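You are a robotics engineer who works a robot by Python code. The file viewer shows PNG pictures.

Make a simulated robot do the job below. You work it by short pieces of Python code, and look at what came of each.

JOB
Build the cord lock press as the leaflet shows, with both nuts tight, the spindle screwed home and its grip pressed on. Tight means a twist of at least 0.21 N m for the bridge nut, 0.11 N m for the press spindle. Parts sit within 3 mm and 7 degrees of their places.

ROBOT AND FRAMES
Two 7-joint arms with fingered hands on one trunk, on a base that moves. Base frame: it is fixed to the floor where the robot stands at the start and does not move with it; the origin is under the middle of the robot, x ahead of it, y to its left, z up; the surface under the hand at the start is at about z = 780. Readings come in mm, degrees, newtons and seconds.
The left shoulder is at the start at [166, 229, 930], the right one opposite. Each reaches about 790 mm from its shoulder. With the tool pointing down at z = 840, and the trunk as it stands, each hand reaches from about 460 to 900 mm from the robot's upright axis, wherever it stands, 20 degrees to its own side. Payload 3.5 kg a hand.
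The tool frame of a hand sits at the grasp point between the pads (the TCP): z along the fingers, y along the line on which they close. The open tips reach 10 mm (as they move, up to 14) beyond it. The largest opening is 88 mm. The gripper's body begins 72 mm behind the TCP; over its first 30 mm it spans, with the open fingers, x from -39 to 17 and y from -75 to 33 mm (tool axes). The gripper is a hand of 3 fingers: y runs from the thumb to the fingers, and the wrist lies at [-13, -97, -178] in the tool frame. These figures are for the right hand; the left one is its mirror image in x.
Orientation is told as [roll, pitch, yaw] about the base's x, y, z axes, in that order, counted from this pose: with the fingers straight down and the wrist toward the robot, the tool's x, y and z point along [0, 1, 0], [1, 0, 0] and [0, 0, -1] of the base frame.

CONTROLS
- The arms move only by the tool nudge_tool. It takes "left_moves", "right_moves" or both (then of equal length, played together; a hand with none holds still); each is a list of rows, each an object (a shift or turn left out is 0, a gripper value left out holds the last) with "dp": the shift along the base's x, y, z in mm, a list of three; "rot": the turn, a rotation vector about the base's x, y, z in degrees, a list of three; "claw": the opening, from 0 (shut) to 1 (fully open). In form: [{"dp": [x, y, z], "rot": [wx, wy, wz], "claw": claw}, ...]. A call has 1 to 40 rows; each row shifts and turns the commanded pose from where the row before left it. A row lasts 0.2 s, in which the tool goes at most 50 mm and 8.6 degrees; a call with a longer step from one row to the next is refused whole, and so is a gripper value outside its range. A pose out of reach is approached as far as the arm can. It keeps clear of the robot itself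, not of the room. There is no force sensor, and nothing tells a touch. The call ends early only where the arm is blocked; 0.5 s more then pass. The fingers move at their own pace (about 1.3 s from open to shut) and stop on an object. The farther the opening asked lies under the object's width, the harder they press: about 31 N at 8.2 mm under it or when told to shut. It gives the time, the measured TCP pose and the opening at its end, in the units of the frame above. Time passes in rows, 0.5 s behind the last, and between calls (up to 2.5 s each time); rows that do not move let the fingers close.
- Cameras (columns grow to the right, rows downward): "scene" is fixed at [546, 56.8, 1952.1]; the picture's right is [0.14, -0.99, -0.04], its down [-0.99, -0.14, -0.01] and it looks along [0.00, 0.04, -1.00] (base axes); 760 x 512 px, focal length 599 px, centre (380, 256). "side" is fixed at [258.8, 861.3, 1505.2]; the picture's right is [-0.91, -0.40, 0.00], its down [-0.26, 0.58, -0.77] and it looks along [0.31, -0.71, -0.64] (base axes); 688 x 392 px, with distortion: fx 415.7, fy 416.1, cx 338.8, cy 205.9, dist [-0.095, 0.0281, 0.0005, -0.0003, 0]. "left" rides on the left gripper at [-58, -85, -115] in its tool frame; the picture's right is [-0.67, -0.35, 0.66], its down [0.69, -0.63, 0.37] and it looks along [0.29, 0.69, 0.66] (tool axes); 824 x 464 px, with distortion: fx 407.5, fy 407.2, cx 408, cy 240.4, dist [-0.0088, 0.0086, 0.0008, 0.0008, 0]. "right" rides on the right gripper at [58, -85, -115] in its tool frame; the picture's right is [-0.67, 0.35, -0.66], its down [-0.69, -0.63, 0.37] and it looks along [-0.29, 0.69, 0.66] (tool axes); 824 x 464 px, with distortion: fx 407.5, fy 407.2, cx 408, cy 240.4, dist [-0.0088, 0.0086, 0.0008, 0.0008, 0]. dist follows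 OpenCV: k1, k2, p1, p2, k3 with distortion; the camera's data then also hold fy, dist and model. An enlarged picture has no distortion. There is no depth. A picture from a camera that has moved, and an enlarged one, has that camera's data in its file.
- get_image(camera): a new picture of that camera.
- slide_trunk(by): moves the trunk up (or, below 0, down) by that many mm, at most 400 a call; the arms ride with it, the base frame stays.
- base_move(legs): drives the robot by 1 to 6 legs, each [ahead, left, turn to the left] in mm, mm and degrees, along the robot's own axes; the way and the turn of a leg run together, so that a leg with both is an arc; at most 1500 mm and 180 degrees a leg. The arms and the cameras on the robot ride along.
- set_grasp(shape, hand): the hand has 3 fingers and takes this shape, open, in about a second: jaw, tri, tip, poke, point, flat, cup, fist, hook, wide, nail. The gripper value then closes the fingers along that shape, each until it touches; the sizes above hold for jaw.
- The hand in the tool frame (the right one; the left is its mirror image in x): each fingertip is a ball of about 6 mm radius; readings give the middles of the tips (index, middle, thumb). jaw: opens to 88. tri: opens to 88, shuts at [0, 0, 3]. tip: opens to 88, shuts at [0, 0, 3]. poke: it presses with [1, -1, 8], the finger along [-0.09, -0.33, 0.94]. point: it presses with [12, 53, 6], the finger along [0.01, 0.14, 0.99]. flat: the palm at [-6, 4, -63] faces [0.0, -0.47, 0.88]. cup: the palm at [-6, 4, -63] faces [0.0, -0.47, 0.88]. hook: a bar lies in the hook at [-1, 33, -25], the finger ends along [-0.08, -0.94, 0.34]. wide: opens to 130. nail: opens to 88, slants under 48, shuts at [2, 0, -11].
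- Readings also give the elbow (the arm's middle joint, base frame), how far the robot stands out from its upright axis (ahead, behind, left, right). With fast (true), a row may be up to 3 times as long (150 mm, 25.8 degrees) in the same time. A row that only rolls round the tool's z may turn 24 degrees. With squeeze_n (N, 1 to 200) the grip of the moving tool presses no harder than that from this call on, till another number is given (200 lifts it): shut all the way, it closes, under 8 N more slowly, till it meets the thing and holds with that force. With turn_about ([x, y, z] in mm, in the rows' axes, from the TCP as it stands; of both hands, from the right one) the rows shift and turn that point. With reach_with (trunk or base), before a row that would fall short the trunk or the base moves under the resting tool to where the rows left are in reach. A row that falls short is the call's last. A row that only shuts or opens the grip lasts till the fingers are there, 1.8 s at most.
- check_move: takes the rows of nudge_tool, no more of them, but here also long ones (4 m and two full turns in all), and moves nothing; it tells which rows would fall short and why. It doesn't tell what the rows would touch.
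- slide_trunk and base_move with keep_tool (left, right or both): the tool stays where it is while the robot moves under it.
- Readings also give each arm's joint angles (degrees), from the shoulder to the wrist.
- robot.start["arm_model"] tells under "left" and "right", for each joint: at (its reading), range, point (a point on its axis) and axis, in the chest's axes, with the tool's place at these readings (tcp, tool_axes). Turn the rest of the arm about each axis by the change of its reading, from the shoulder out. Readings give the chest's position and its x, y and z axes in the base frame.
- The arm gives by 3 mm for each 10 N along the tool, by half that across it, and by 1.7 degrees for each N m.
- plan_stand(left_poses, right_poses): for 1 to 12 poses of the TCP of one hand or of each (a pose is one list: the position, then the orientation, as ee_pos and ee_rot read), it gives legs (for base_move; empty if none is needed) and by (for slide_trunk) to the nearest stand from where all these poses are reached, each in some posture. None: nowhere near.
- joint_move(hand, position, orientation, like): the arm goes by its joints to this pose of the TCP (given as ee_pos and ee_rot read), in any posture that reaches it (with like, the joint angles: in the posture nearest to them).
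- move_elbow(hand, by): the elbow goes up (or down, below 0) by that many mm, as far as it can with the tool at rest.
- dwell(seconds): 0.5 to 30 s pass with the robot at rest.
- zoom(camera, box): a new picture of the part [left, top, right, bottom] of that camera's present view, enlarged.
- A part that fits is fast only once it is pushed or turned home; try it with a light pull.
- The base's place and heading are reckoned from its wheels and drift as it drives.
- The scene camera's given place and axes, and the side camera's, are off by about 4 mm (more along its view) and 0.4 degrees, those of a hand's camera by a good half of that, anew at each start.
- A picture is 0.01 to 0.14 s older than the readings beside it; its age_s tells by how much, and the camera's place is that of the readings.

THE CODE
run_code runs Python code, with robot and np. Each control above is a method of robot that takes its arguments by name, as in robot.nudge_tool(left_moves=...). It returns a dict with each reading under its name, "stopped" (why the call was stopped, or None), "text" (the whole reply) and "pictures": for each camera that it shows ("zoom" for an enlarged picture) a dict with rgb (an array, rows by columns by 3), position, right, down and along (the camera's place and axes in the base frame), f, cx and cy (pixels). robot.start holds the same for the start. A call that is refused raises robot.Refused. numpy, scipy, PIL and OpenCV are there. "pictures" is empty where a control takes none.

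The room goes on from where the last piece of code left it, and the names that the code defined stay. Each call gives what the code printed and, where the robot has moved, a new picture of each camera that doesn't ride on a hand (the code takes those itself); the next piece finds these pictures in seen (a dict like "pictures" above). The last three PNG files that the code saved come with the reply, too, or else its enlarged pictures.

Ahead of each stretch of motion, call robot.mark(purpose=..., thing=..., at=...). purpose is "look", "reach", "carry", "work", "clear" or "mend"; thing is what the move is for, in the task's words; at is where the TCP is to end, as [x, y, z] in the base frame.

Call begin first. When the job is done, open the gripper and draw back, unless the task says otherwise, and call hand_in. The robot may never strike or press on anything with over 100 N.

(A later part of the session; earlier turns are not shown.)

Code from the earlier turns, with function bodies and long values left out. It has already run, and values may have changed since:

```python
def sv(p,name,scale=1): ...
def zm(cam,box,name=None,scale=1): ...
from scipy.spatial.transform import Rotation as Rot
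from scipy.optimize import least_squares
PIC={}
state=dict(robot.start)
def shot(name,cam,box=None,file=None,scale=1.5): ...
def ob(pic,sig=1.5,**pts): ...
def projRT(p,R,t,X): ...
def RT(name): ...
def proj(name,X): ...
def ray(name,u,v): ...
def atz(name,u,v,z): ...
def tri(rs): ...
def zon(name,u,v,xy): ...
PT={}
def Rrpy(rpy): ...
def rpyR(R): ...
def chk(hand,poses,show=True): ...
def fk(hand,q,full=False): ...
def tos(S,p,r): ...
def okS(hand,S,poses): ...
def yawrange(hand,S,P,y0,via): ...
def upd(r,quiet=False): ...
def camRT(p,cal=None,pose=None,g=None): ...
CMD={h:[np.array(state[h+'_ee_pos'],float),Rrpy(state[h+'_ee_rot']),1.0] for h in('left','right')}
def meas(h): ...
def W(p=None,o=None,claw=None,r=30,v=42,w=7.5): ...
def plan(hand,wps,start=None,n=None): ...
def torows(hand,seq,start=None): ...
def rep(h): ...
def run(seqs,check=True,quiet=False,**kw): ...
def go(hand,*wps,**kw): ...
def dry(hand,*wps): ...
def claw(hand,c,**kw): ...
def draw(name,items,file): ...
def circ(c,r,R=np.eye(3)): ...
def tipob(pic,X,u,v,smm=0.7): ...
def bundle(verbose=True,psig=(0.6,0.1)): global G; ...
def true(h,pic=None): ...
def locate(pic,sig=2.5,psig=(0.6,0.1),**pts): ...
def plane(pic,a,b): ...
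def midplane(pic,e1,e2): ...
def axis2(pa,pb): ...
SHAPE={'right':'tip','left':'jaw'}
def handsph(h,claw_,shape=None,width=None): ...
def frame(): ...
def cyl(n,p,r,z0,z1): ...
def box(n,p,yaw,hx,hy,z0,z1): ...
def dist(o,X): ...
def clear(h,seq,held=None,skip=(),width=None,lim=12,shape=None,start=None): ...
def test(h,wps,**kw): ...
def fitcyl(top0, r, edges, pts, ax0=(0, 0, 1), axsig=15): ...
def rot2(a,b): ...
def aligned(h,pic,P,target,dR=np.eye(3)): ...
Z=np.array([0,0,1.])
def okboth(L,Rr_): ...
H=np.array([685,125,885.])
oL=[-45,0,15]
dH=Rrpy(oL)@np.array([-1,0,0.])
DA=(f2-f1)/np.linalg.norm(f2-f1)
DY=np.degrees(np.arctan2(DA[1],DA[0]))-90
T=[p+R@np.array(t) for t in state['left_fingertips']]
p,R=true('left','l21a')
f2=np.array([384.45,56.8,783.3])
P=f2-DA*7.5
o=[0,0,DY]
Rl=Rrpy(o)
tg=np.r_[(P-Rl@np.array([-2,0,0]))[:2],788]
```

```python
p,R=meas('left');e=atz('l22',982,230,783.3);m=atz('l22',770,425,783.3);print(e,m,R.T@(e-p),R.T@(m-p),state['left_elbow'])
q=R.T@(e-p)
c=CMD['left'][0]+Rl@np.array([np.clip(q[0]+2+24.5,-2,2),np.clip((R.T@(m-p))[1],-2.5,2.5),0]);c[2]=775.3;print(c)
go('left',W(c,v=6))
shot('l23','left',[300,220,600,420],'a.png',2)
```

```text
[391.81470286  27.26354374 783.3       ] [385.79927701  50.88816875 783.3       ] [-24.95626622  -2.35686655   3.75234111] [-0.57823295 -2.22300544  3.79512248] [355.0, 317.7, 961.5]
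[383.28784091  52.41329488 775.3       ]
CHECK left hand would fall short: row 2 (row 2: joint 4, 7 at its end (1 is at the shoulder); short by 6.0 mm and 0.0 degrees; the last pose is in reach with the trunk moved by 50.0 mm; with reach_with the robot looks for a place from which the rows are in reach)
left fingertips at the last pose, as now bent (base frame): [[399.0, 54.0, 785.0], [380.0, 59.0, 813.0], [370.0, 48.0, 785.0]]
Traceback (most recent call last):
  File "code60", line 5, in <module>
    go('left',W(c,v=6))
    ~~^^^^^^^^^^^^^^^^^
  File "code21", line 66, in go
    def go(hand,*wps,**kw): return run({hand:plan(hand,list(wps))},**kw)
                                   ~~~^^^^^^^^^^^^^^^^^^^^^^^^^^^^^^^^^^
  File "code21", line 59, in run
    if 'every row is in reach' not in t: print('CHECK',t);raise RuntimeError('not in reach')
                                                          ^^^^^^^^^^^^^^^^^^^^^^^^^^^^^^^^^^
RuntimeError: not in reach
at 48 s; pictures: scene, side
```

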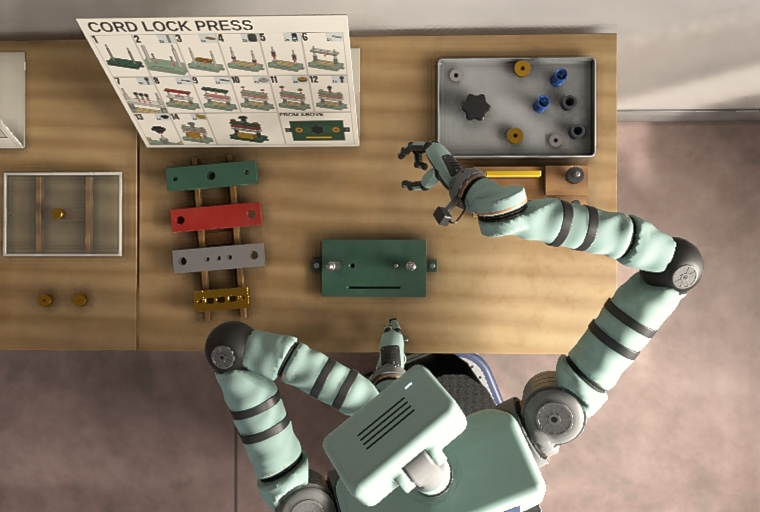

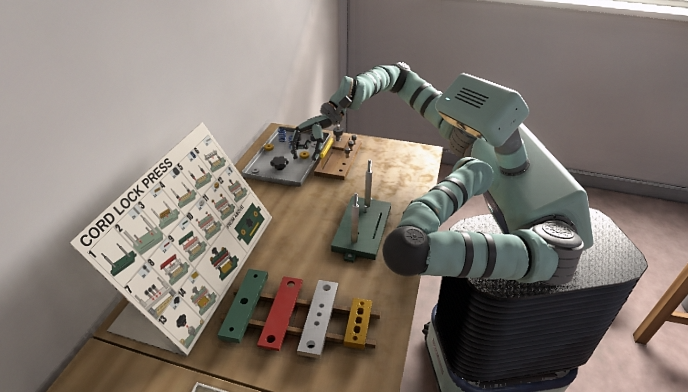

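```python
tipmid=c+Rl@np.array([-2,0,-11])
for lean,pitch,dyaw in[(0,1.5,0),(3,0,0),(2,1.5,0),(4,1,0),(0,3,0),(3,2,0),(5,2,0),(0,0,-5),(0,0,-8),(3,2,-4)]:
    R2=Rrpy([lean,pitch,DY+dyaw]);c2=tipmid-R2@np.array([-2,0,-11])
    seq=plan('left',[W(c2+[0,0,6],R2,v=6,r=2),W(c2-[0,0,2],v=6)])
    print(lean,pitch,dyaw,robot.check_move(left_moves=torows('left',seq))['text'].split('\n')[0][:130])
```

```text
0 1.5 0 every row is in reach
3 0 0 every row is in reach
2 1.5 0 every row is in reach
4 1 0 every row is in reach
0 3 0 every row is in reach
3 2 0 every row is in reach
5 2 0 every row is in reach
0 0 -5 left hand would fall short: row 2 (row 2: joint 4, 7 at its end (1 is at the shoulder); short by 5.0 mm and 3.0 degrees; the last 
0 0 -8 left hand would fall short: row 2 (row 2: joint 4, 7 at its end (1 is at the shoulder); short by 5.0 mm and 4.0 degrees; the last 
3 2 -4 every row is in reach
at 48 s; pictures: scene, side
```

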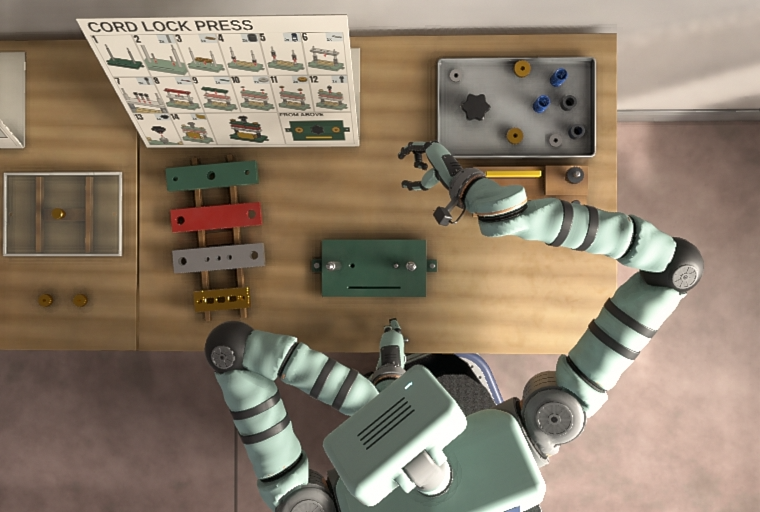

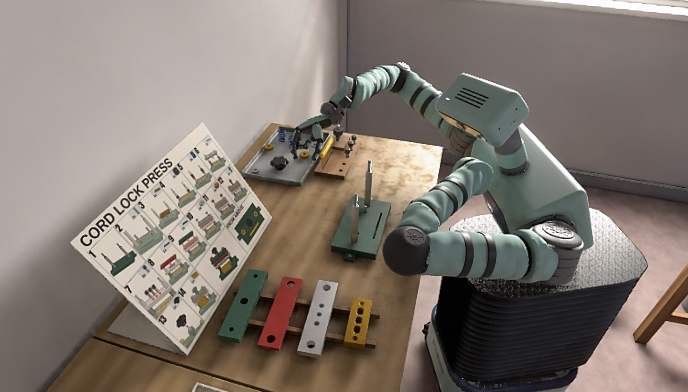

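```python
R2=Rrpy([3,1.5,DY]);c2=tipmid+[0.8,0.2,0]-R2@np.array([-2,0,-11])
go('left',W(c2+[0,0,8],R2,v=6,r=2,w=2),W(c2,v=5))
shot('l23','left',[300,220,600,420],'a.png',2)
p,R=meas('left');print(state['left_joint angles'],state['left_elbow'])
```

```text
left t 49.5 pos [384.4  53.8 774.5] rot [3.1, 1.4, 14.5] err [ 0.7  0.7 -0.9] [ 0.1 -0.1  0. ] w 18.2 tips [[-2.2, 14.5, -11.6], [6.8, -3.0, -39.0], [-1.6, -14.9, -10.7]]
[127.0, 32.5, -70.8, 143.4, 123.1, -134.7, 169.4] [351.1, 309.8, 980.4]
at 49 s; pictures: scene, side, a.png
```

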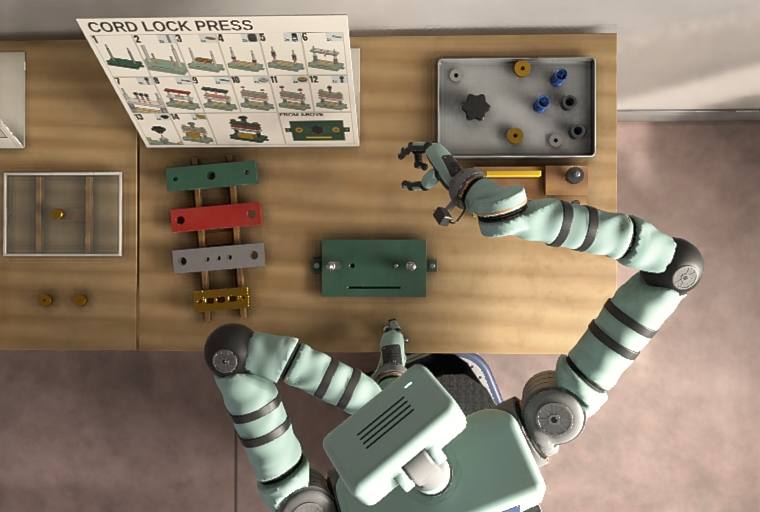

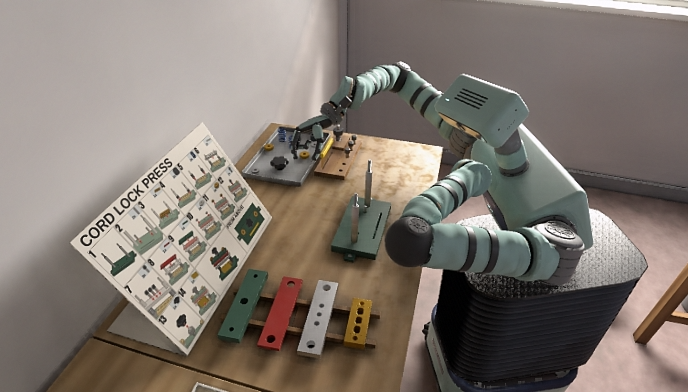

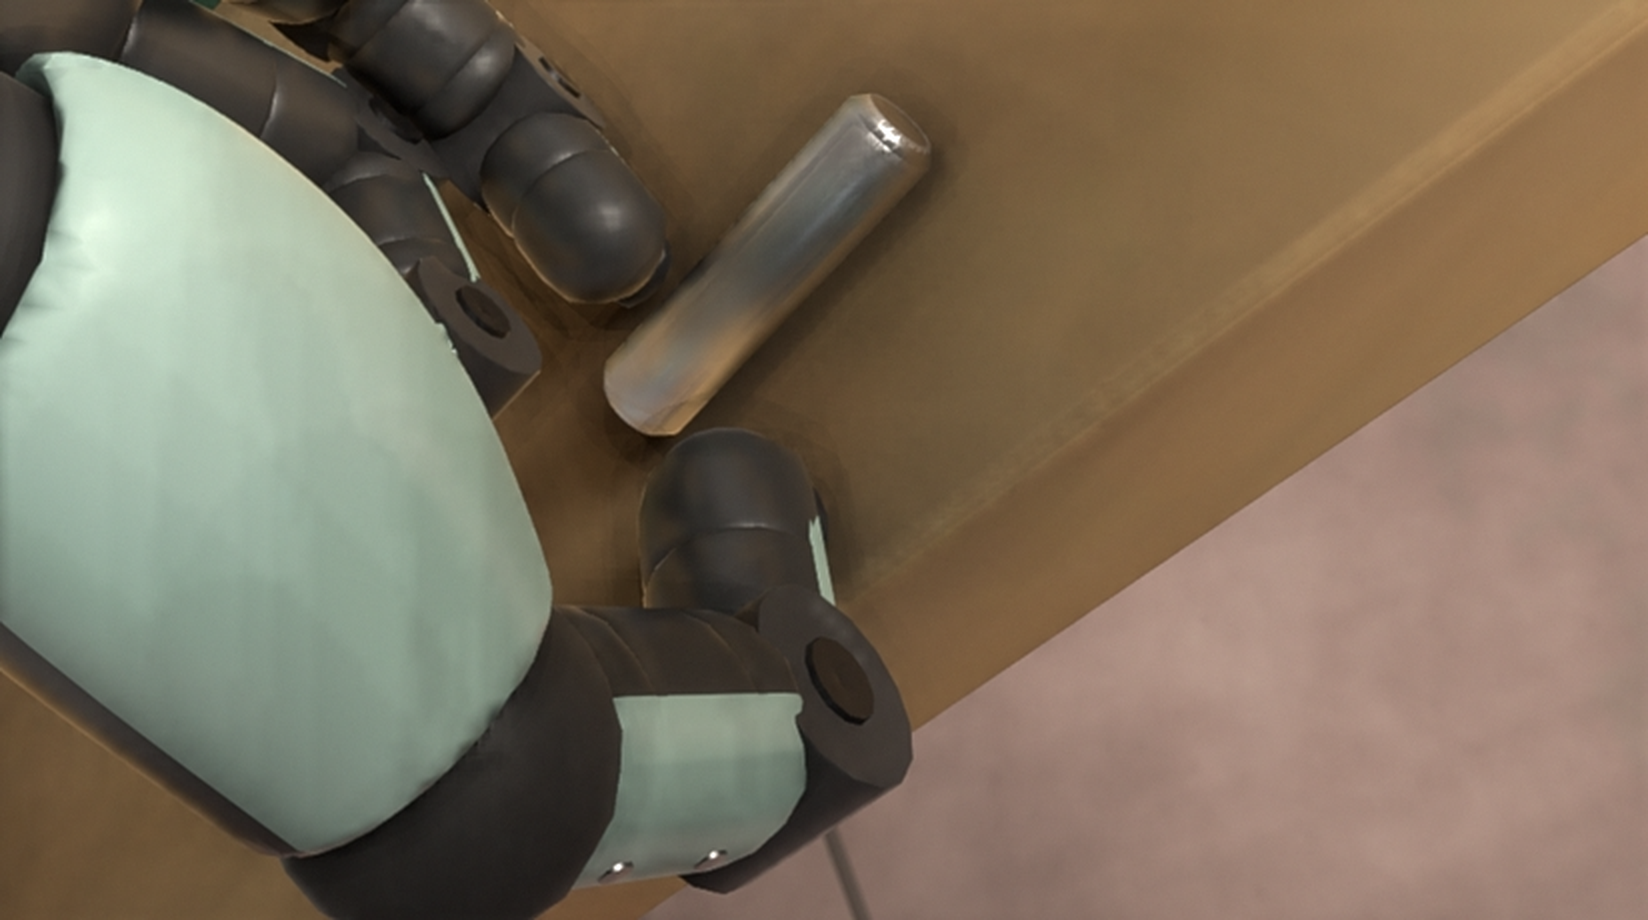

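```python
p,R=meas('left');a_=R.T@(atz('l23',898,122,783.0)-p);b_=R.T@(atz('l23',643,402,783.0)-p);print(a_,b_,np.linalg.norm(a_-b_))
sh=np.clip(b_[0]+2-7.5,-2.5,0)
if sh<-1: go('left',W(CMD['left'][0]+Rl@np.array([sh,0,0]),v=3))
claw('left',0,squeeze_n=5)
shot('l24','left',[300,220,600,420],'a.png',2)
```

```text
[-27.54979997   1.9992903  -10.05597538] [ 3.47621257  0.92247816 -8.34931132] 31.091569287126685
left t 50.4 pos [385.4  51.9 775.3] rot [2.9, 1.3, 14.5] err [ 1.2  0.8 -0.1] [-0.  -0.2  0. ] w 18.0 tips [[-2.2, 14.5, -11.6], [6.8, -3.0, -39.0], [-1.6, -14.9, -10.7]]
left t 51.9 pos [385.5  52.8 774.8] rot [3.1, 1.4, 14.4] err [ 1.3  1.7 -0.6] [ 0.1 -0.1 -0.1] w 5.1 tips [[-2.7, 6.9, -10.2], [7.1, -3.0, -44.6], [-2.1, -9.0, -12.3]]
at 52 s; pictures: scene, side, a.png
```

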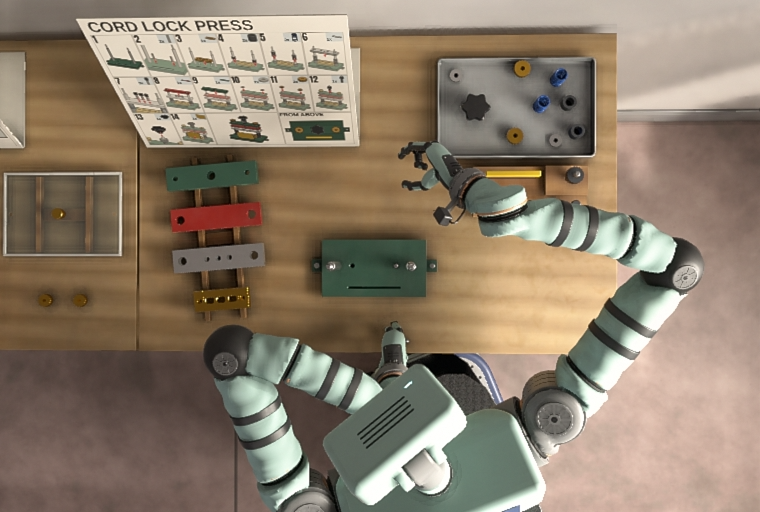

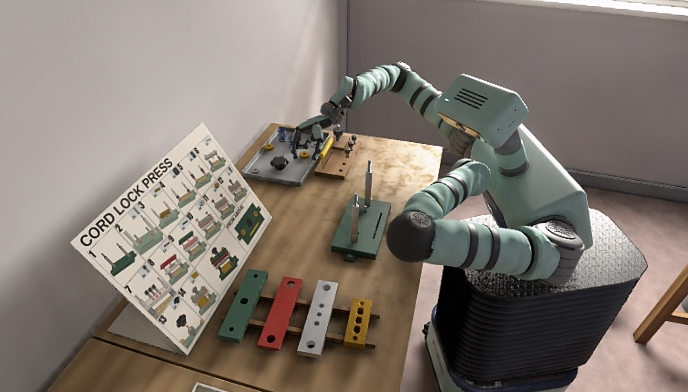

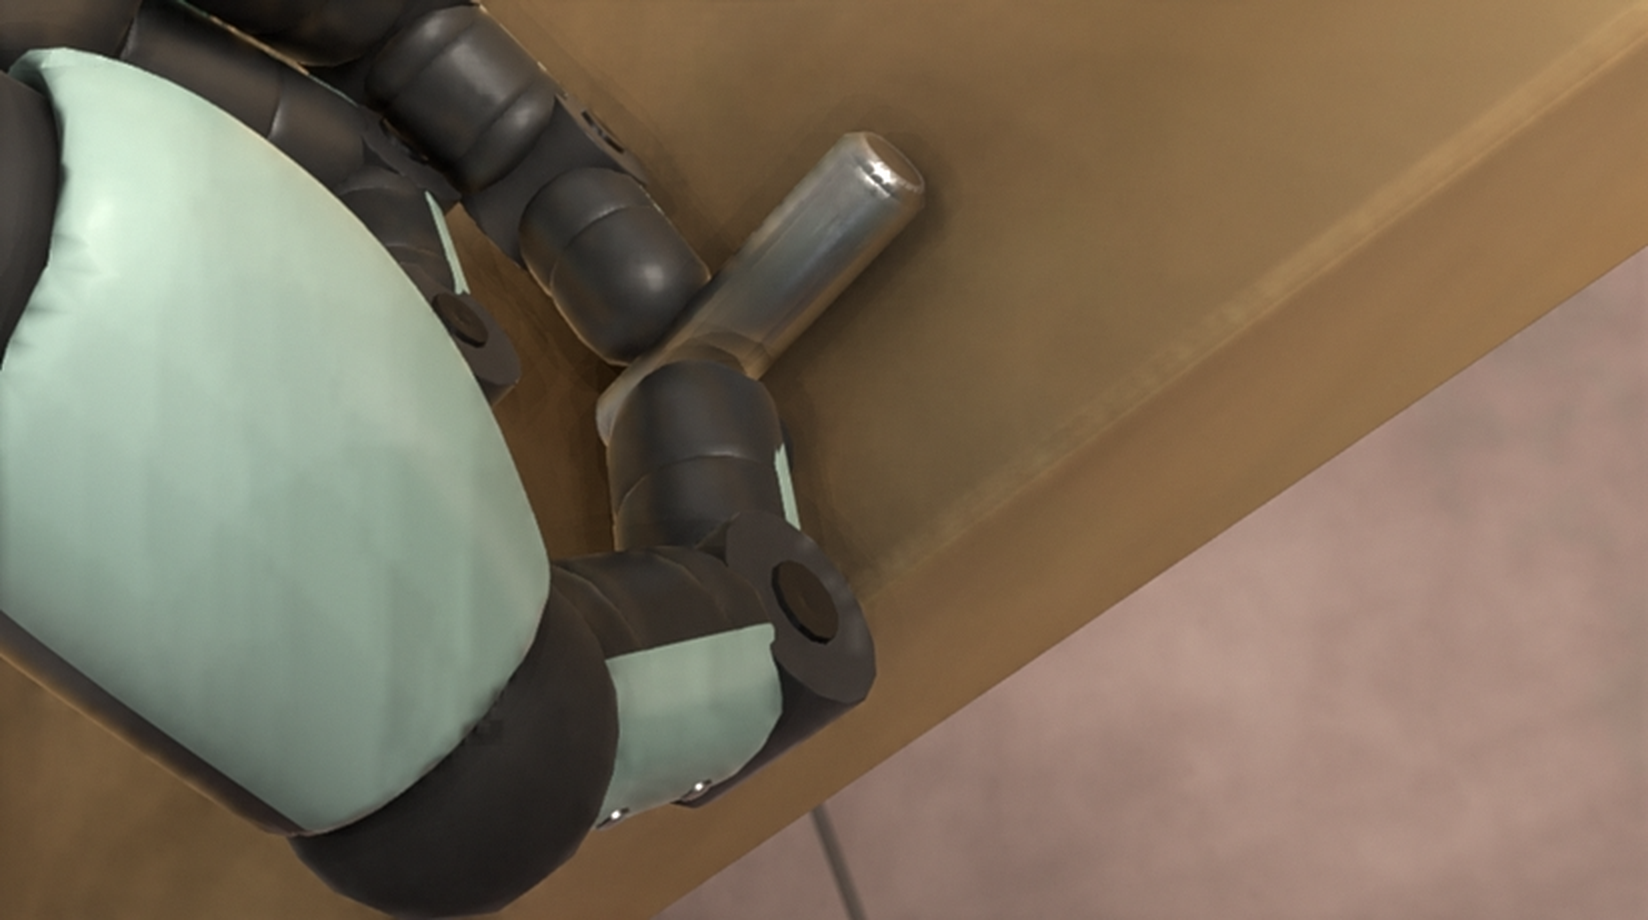

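```python
p0=CMD['left'][0]
robot.mark(purpose='mend',thing='dowel',at=(p0+[30,25,14]).tolist())
go('left',W(p0+[0.5,0,8],v=6,r=4),W(p0+[30,25,14],v=12))
shot('l25','left',[300,220,600,420],'a.png',2)
```

```text
left t 53.5 pos [416.4  77.2 788.7] rot [3.1, 1.3, 14.3] err [ 2.2  1.1 -0.7] [ 0.1 -0.2 -0.2] w 4.4 tips [[-2.9, 5.9, -11.5], [7.8, -1.6, -47.5], [-2.1, -9.0, -12.3]]
at 54 s; pictures: scene, side, a.png
```

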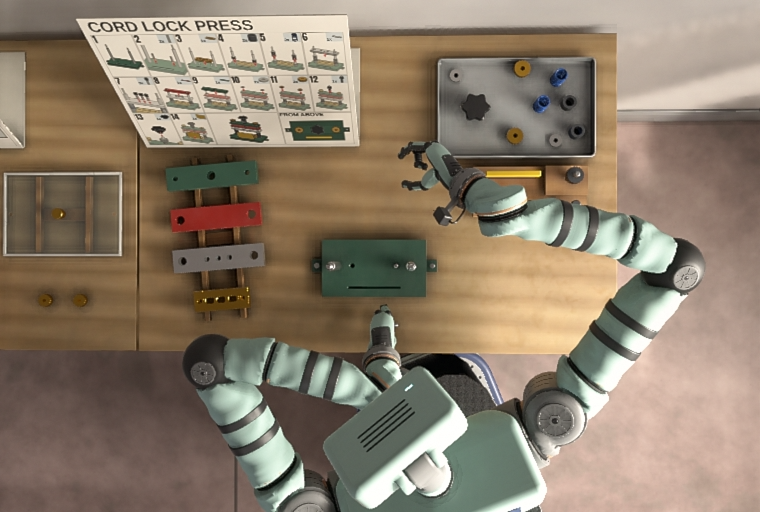

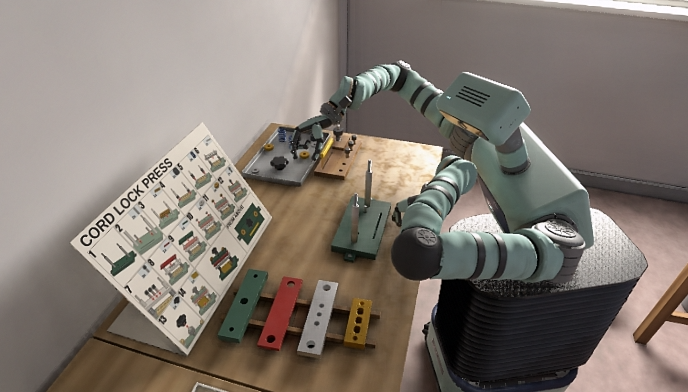

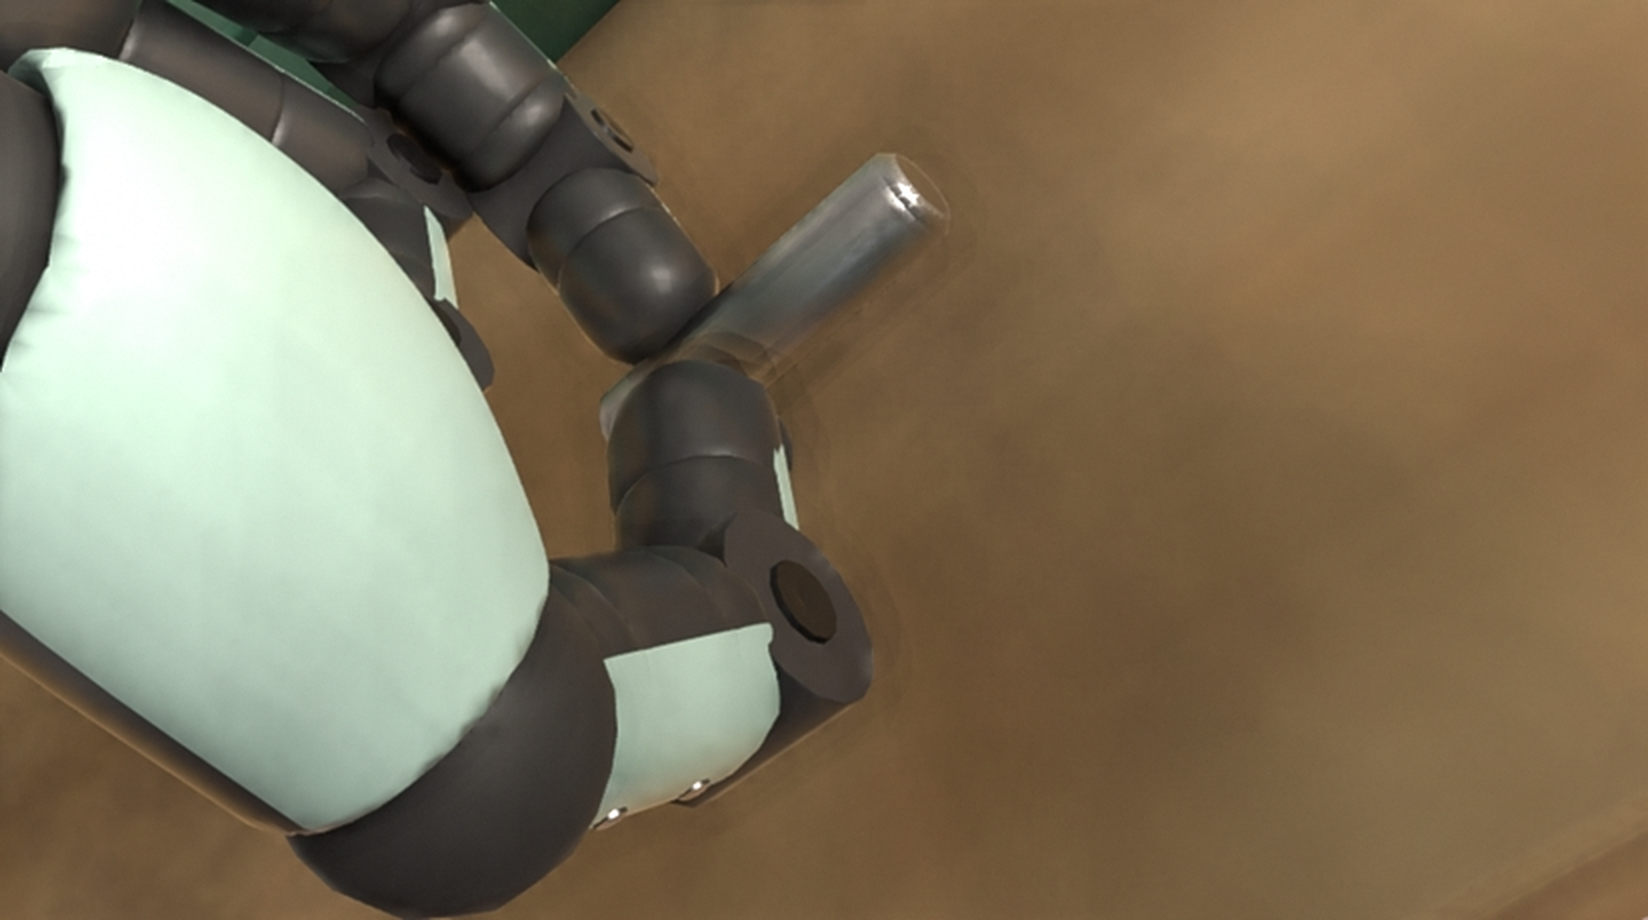

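```python
CMD['left'][0]=CMD['left'][0]+[1.2,0.8,-0.7]
p0=CMD['left'][0]
for n,r_,h_ in[('nest',('BL','BR'),(15,55)),('silver',('SL','SR'),(22,88)),('red',('RL','RR'),(22,88)),('green',('GL','GR'),(22,88))]:
    a,b=PT[r_[0]],PT[r_[1]];box(n,(a+b)/2,np.degrees(np.arctan2(*(a-b)[1::-1]))-90,h_[0],h_[1],780,a[2])
robot.mark(purpose='mend',thing='dowel',at=H.tolist())
seq=test('left',[W(p0+[8,40,25],v=25,r=20),W([450,270,860],[-10,0,15],v=32,r=60),W([620,260,885],[-35,0,15],v=32,r=60),W(H,oL,v=28)],lim=25)
```

```text
rows 19 near: {'table': (1.7, 'thumb', 0)}
every row is in reach
at 54 s; pictures: scene, side
```

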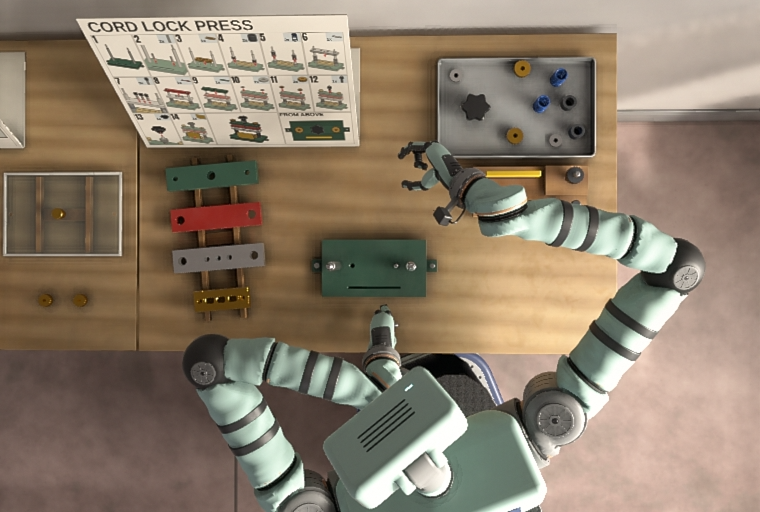

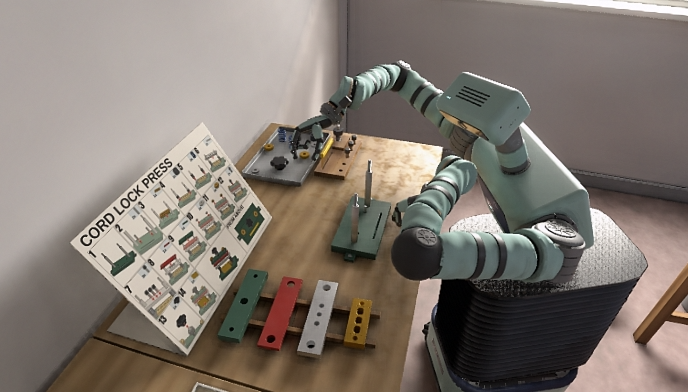

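```python
r=upd(robot.set_grasp(shape='tri',hand='right'));SHAPE['right']='tri';CMD['right'][2]=1.0;rep('right')
sR=plan('right',[W(CMD['right'][0]-dH*5,claw=0.25)],n=len(seq))
run({'left':seq,'right':sR});print(state['left_elbow'])
shot('r26','right',[200,180,560,420],'a.png',2)
shot('l26','left',[300,160,660,400],'b.png',2)
shot('sc26','scene',[330,130,450,210],'c.png',1.6)
```

```text
right t 54.4 pos [698.3  77.9 933.7] rot [45.0, 0.0, 14.8] err [ 0.5  0.7 -0.8] [ 0.   0.  -0.2] w 85.6 tips [[6.8, 49.6, 1.7], [-7.2, 45.8, 3.6], [0.4, -49.8, 0.9]]
left t 59.4 pos [682.6 126.3 885.8] rot [-44.7, -0.3, 15.1] err [-2.4  1.3  0.8] [ 0.4 -0.2  0.1] w 2.9 tips [[-3.4, 4.6, -10.7], [7.8, -1.6, -47.5], [-3.3, -9.8, -11.8]]
right t 59.4 pos [697.2  81.7 928.3] rot [45.0, 0.1, 14.8] err [ 0.3  1.1 -2.7] [-0.   0.1 -0.2] w 22.6 tips [[6.4, 16.7, 3.1], [-7.0, 16.8, 2.9], [0.0, -17.5, 2.6]]
[336.9, 332.2, 846.1]
at 59 s; pictures: scene, side, a.png, b.png, c.png
```

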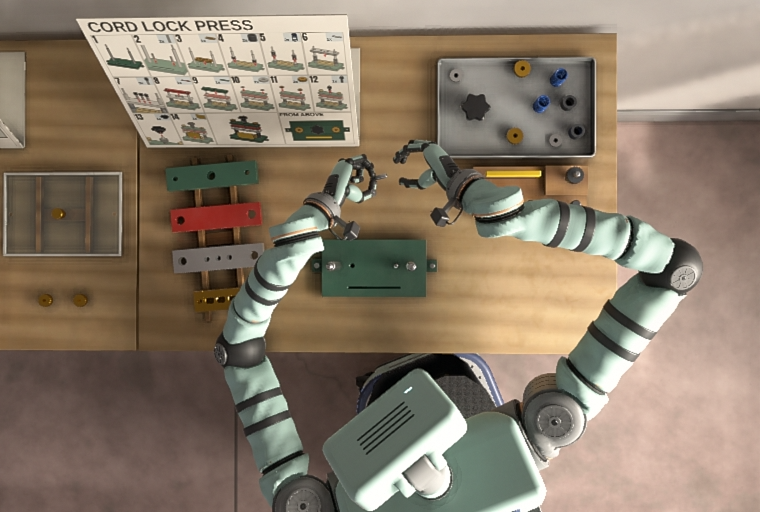

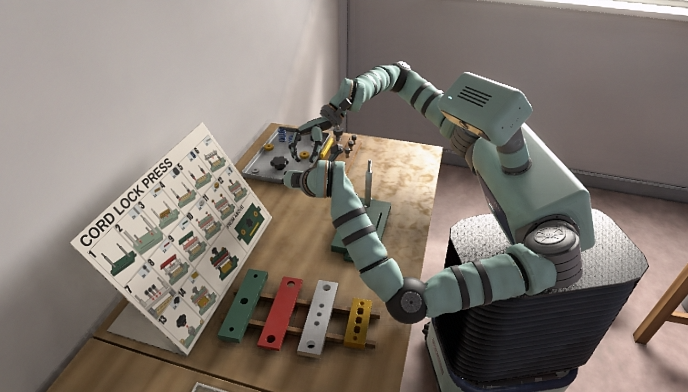

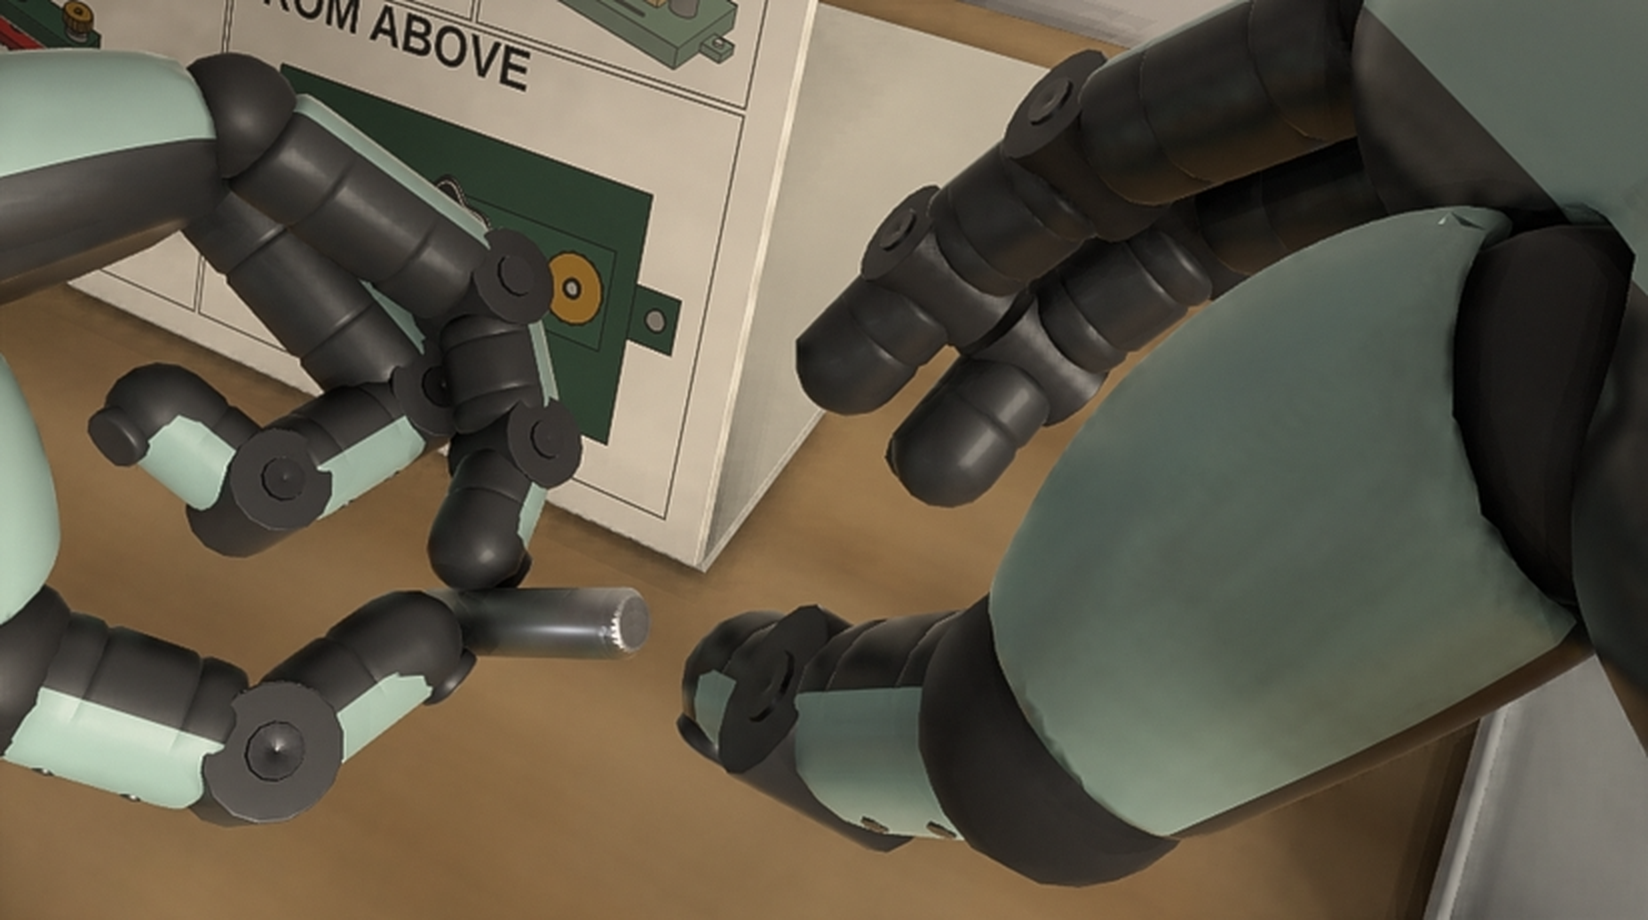

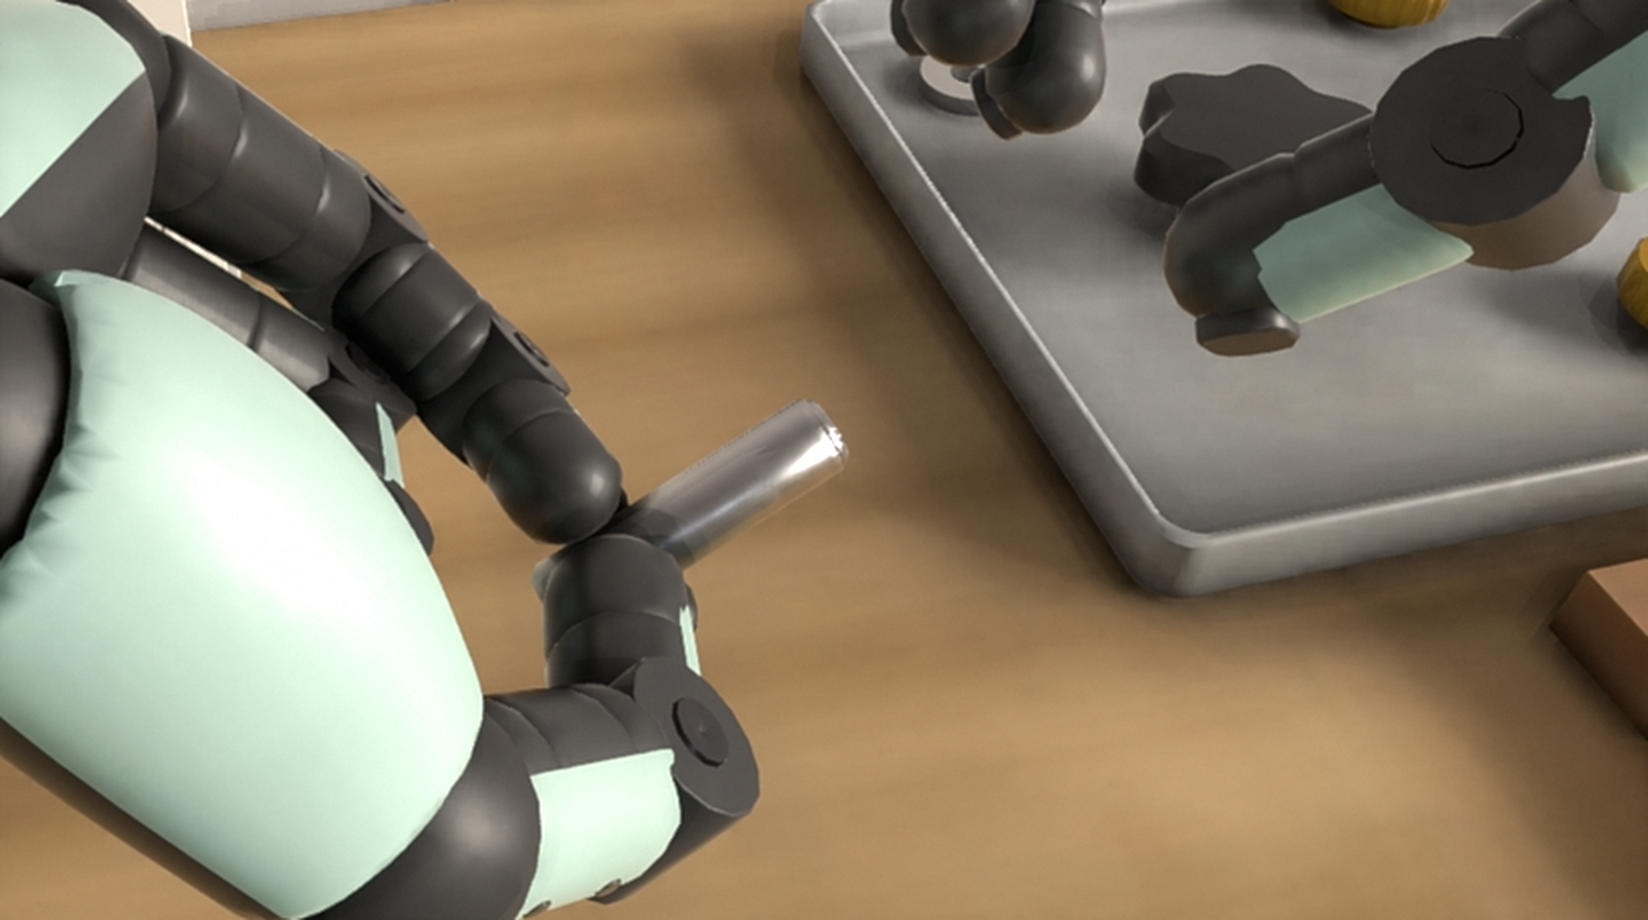

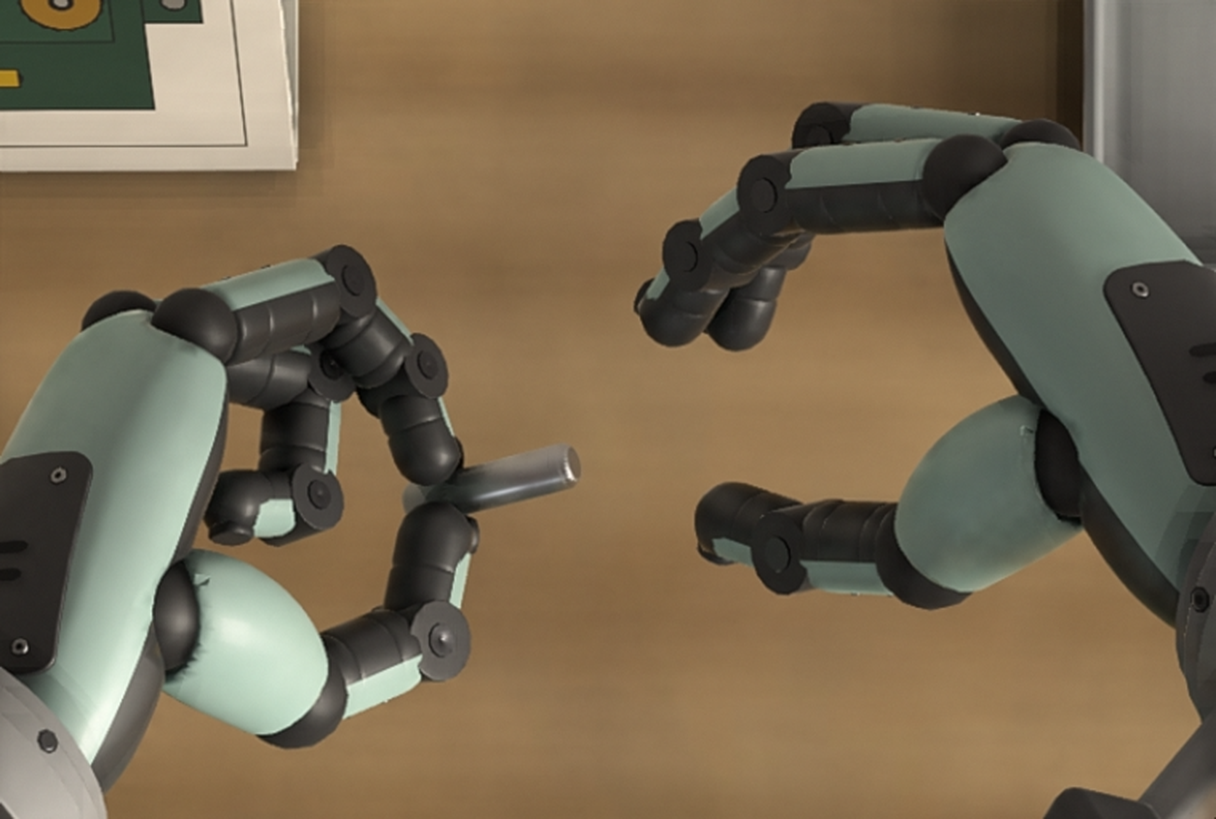

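```python
def fitcyl(top0,r,edges,pts,ax0=(0,0,1),axsig=15):
    B=rot2(Z,np.array(ax0,float)/np.linalg.norm(ax0))
    def un(x):
        a=B@np.array([x[3],x[4],1.]);return x[:3],a/np.linalg.norm(a)
    def f(x):
        T,a=un(x);res=[]
        for pic,u,v,sg in edges:
            t,d=ray(pic,u,v);n=np.cross(d,a);n/=np.linalg.norm(n);p=PIC[pic]
            res.append((abs((T-t)@n)-r)/(sg*np.linalg.norm(T-t)/p['f']/p['scale']))
        for pic,u,v,dep,sg in pts: res+=list((proj(pic,T-dep*a)[0]-[u,v])/sg)
        res+=list(x[3:]/np.radians(axsig));res+=list((T-top0)/10)
        return np.array(res)
    s=least_squares(f,np.r_[top0,0,0]);T,a=un(s.x);sd=np.sqrt(np.diag(np.linalg.inv(s.jac.T@s.jac)))
    print('top',T.round(2),'axis',a.round(3),'tilt xy',np.degrees(np.arctan2(a[:2],a[2])).round(1),'sd',sd[:3].round(2),np.degrees(sd[3:]).round(1),'res',s.fun[:-5].round(1));return T,a
T0=tri([ray('r26',633,621),ray('sc26',571,464)]);B0=tri([ray('r26',490,621),ray('sc26',475,490)]);print(T0,B0)
T,a=fitcyl(T0,4,[('r26',490,589,4),('r26',630,588,4),('r26',490,654,4),('r26',620,659,4),('sc26',470,470,3),('sc26',560,446,3),('sc26',480,511,3),('sc26',570,488,3),('l26',640,497,8),('l26',800,401,8),('l26',700,563,8),('l26',845,465,8)],[('r26',633,621,0,4),('sc26',571,464,0,3)],ax0=T0-B0)
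pl,Rl=meas('left');print('in left tool',Rl.T@(T-pl),Rl.T@a,Rl.T@(T-24*a-pl))
pr,Rr=meas('right');print('in right tool',Rr.T@(T-pr),Rr.T@a)
for nm,i,u,v in[('idx',0,672,313),('thumb',2,731,516)]: print(nm,proj('sc26',pr+Rr@np.array(state['right_fingertips'][i])),u,v)
print(proj('r26',[pl+Rl@np.array(t) for t in state['left_fingertips']]))
```

```text
[688.33106884 107.3520301  899.0645819 ] [681.54770296 123.84344312 893.940425  ]
top [688.11 107.09 899.45] axis [ 0.331 -0.883  0.332] tilt xy [ 44.9 -69.4] sd [0.33 0.44 0.82] [2.9 2.7] res [-0.6 -0.3 -0.7 -0.2 -0.6 -1.  -0.7 -0.1  0.1 -0.4  0.3 -0.3 -0.9  0.6  0.9 -0.3]
in left tool [-23.8018616    0.3823748    4.35457513] [-0.9005844   0.09130445  0.42498381] [-2.18783602 -1.80893189 -5.84503629]
in right tool [-1.40353409 -2.25684983 39.40401432] [-0.42890161  0.0939044  -0.89845722]
idx [[674.41601276 310.24231638]] 672 313
thumb [[727.0036316 511.920447 ]] 731 516
[[465.73261081 551.59774705]
 [150.12632864 416.76497585]
 [387.98332452 644.20672951]]
at 59 s; pictures: none, as the robot has not moved
```

```python
pr,Rr=meas('right');dR=rot2(Rr@Z,-a);Rt=dR@Rr
ptrue=pr+[0,0,0.8]
tg=T-9.5*a-Rt@np.array([-0.2,1.0,3.0])
c=CMD['right'][0]+tg-ptrue;Rc=dR@CMD['right'][1]
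robot.mark(purpose='mend',thing='dowel',at=tg.tolist())
seq=test('right',[W(c+a*20,Rc,claw=0.2,r=6,v=20,w=8),W(c,v=12)],lim=30)
run({'right':seq});print(state['right_elbow'],state['left_grip_width'],state['left_fingertips'])
shot('r27','right',[280,230,480,380],'a.png',2)
shot('l27','left',[340,220,560,380],'b.png',2)
shot('sc27','scene',[350,145,430,200],'c.png',1.6)
```

```text
rows 7 near: {}
every row is in reach
right t 61.8 pos [685.  112.6 898.4] rot [70.7, 2.6, 19.6] err [ 0.3  1.1 -1. ] [ 0.2 -0.2 -0. ] w 19.0 tips [[7.7, 14.1, 3.0], [-6.9, 14.6, 3.4], [-0.6, -14.5, 1.7]]
[597.0, -363.0, 949.5] 2.3 [[-3.9, 5.3, -11.0], [7.8, -1.6, -47.5], [-1.9, -10.2, -11.2]]
at 62 s; pictures: scene, side, a.png, b.png, c.png
```

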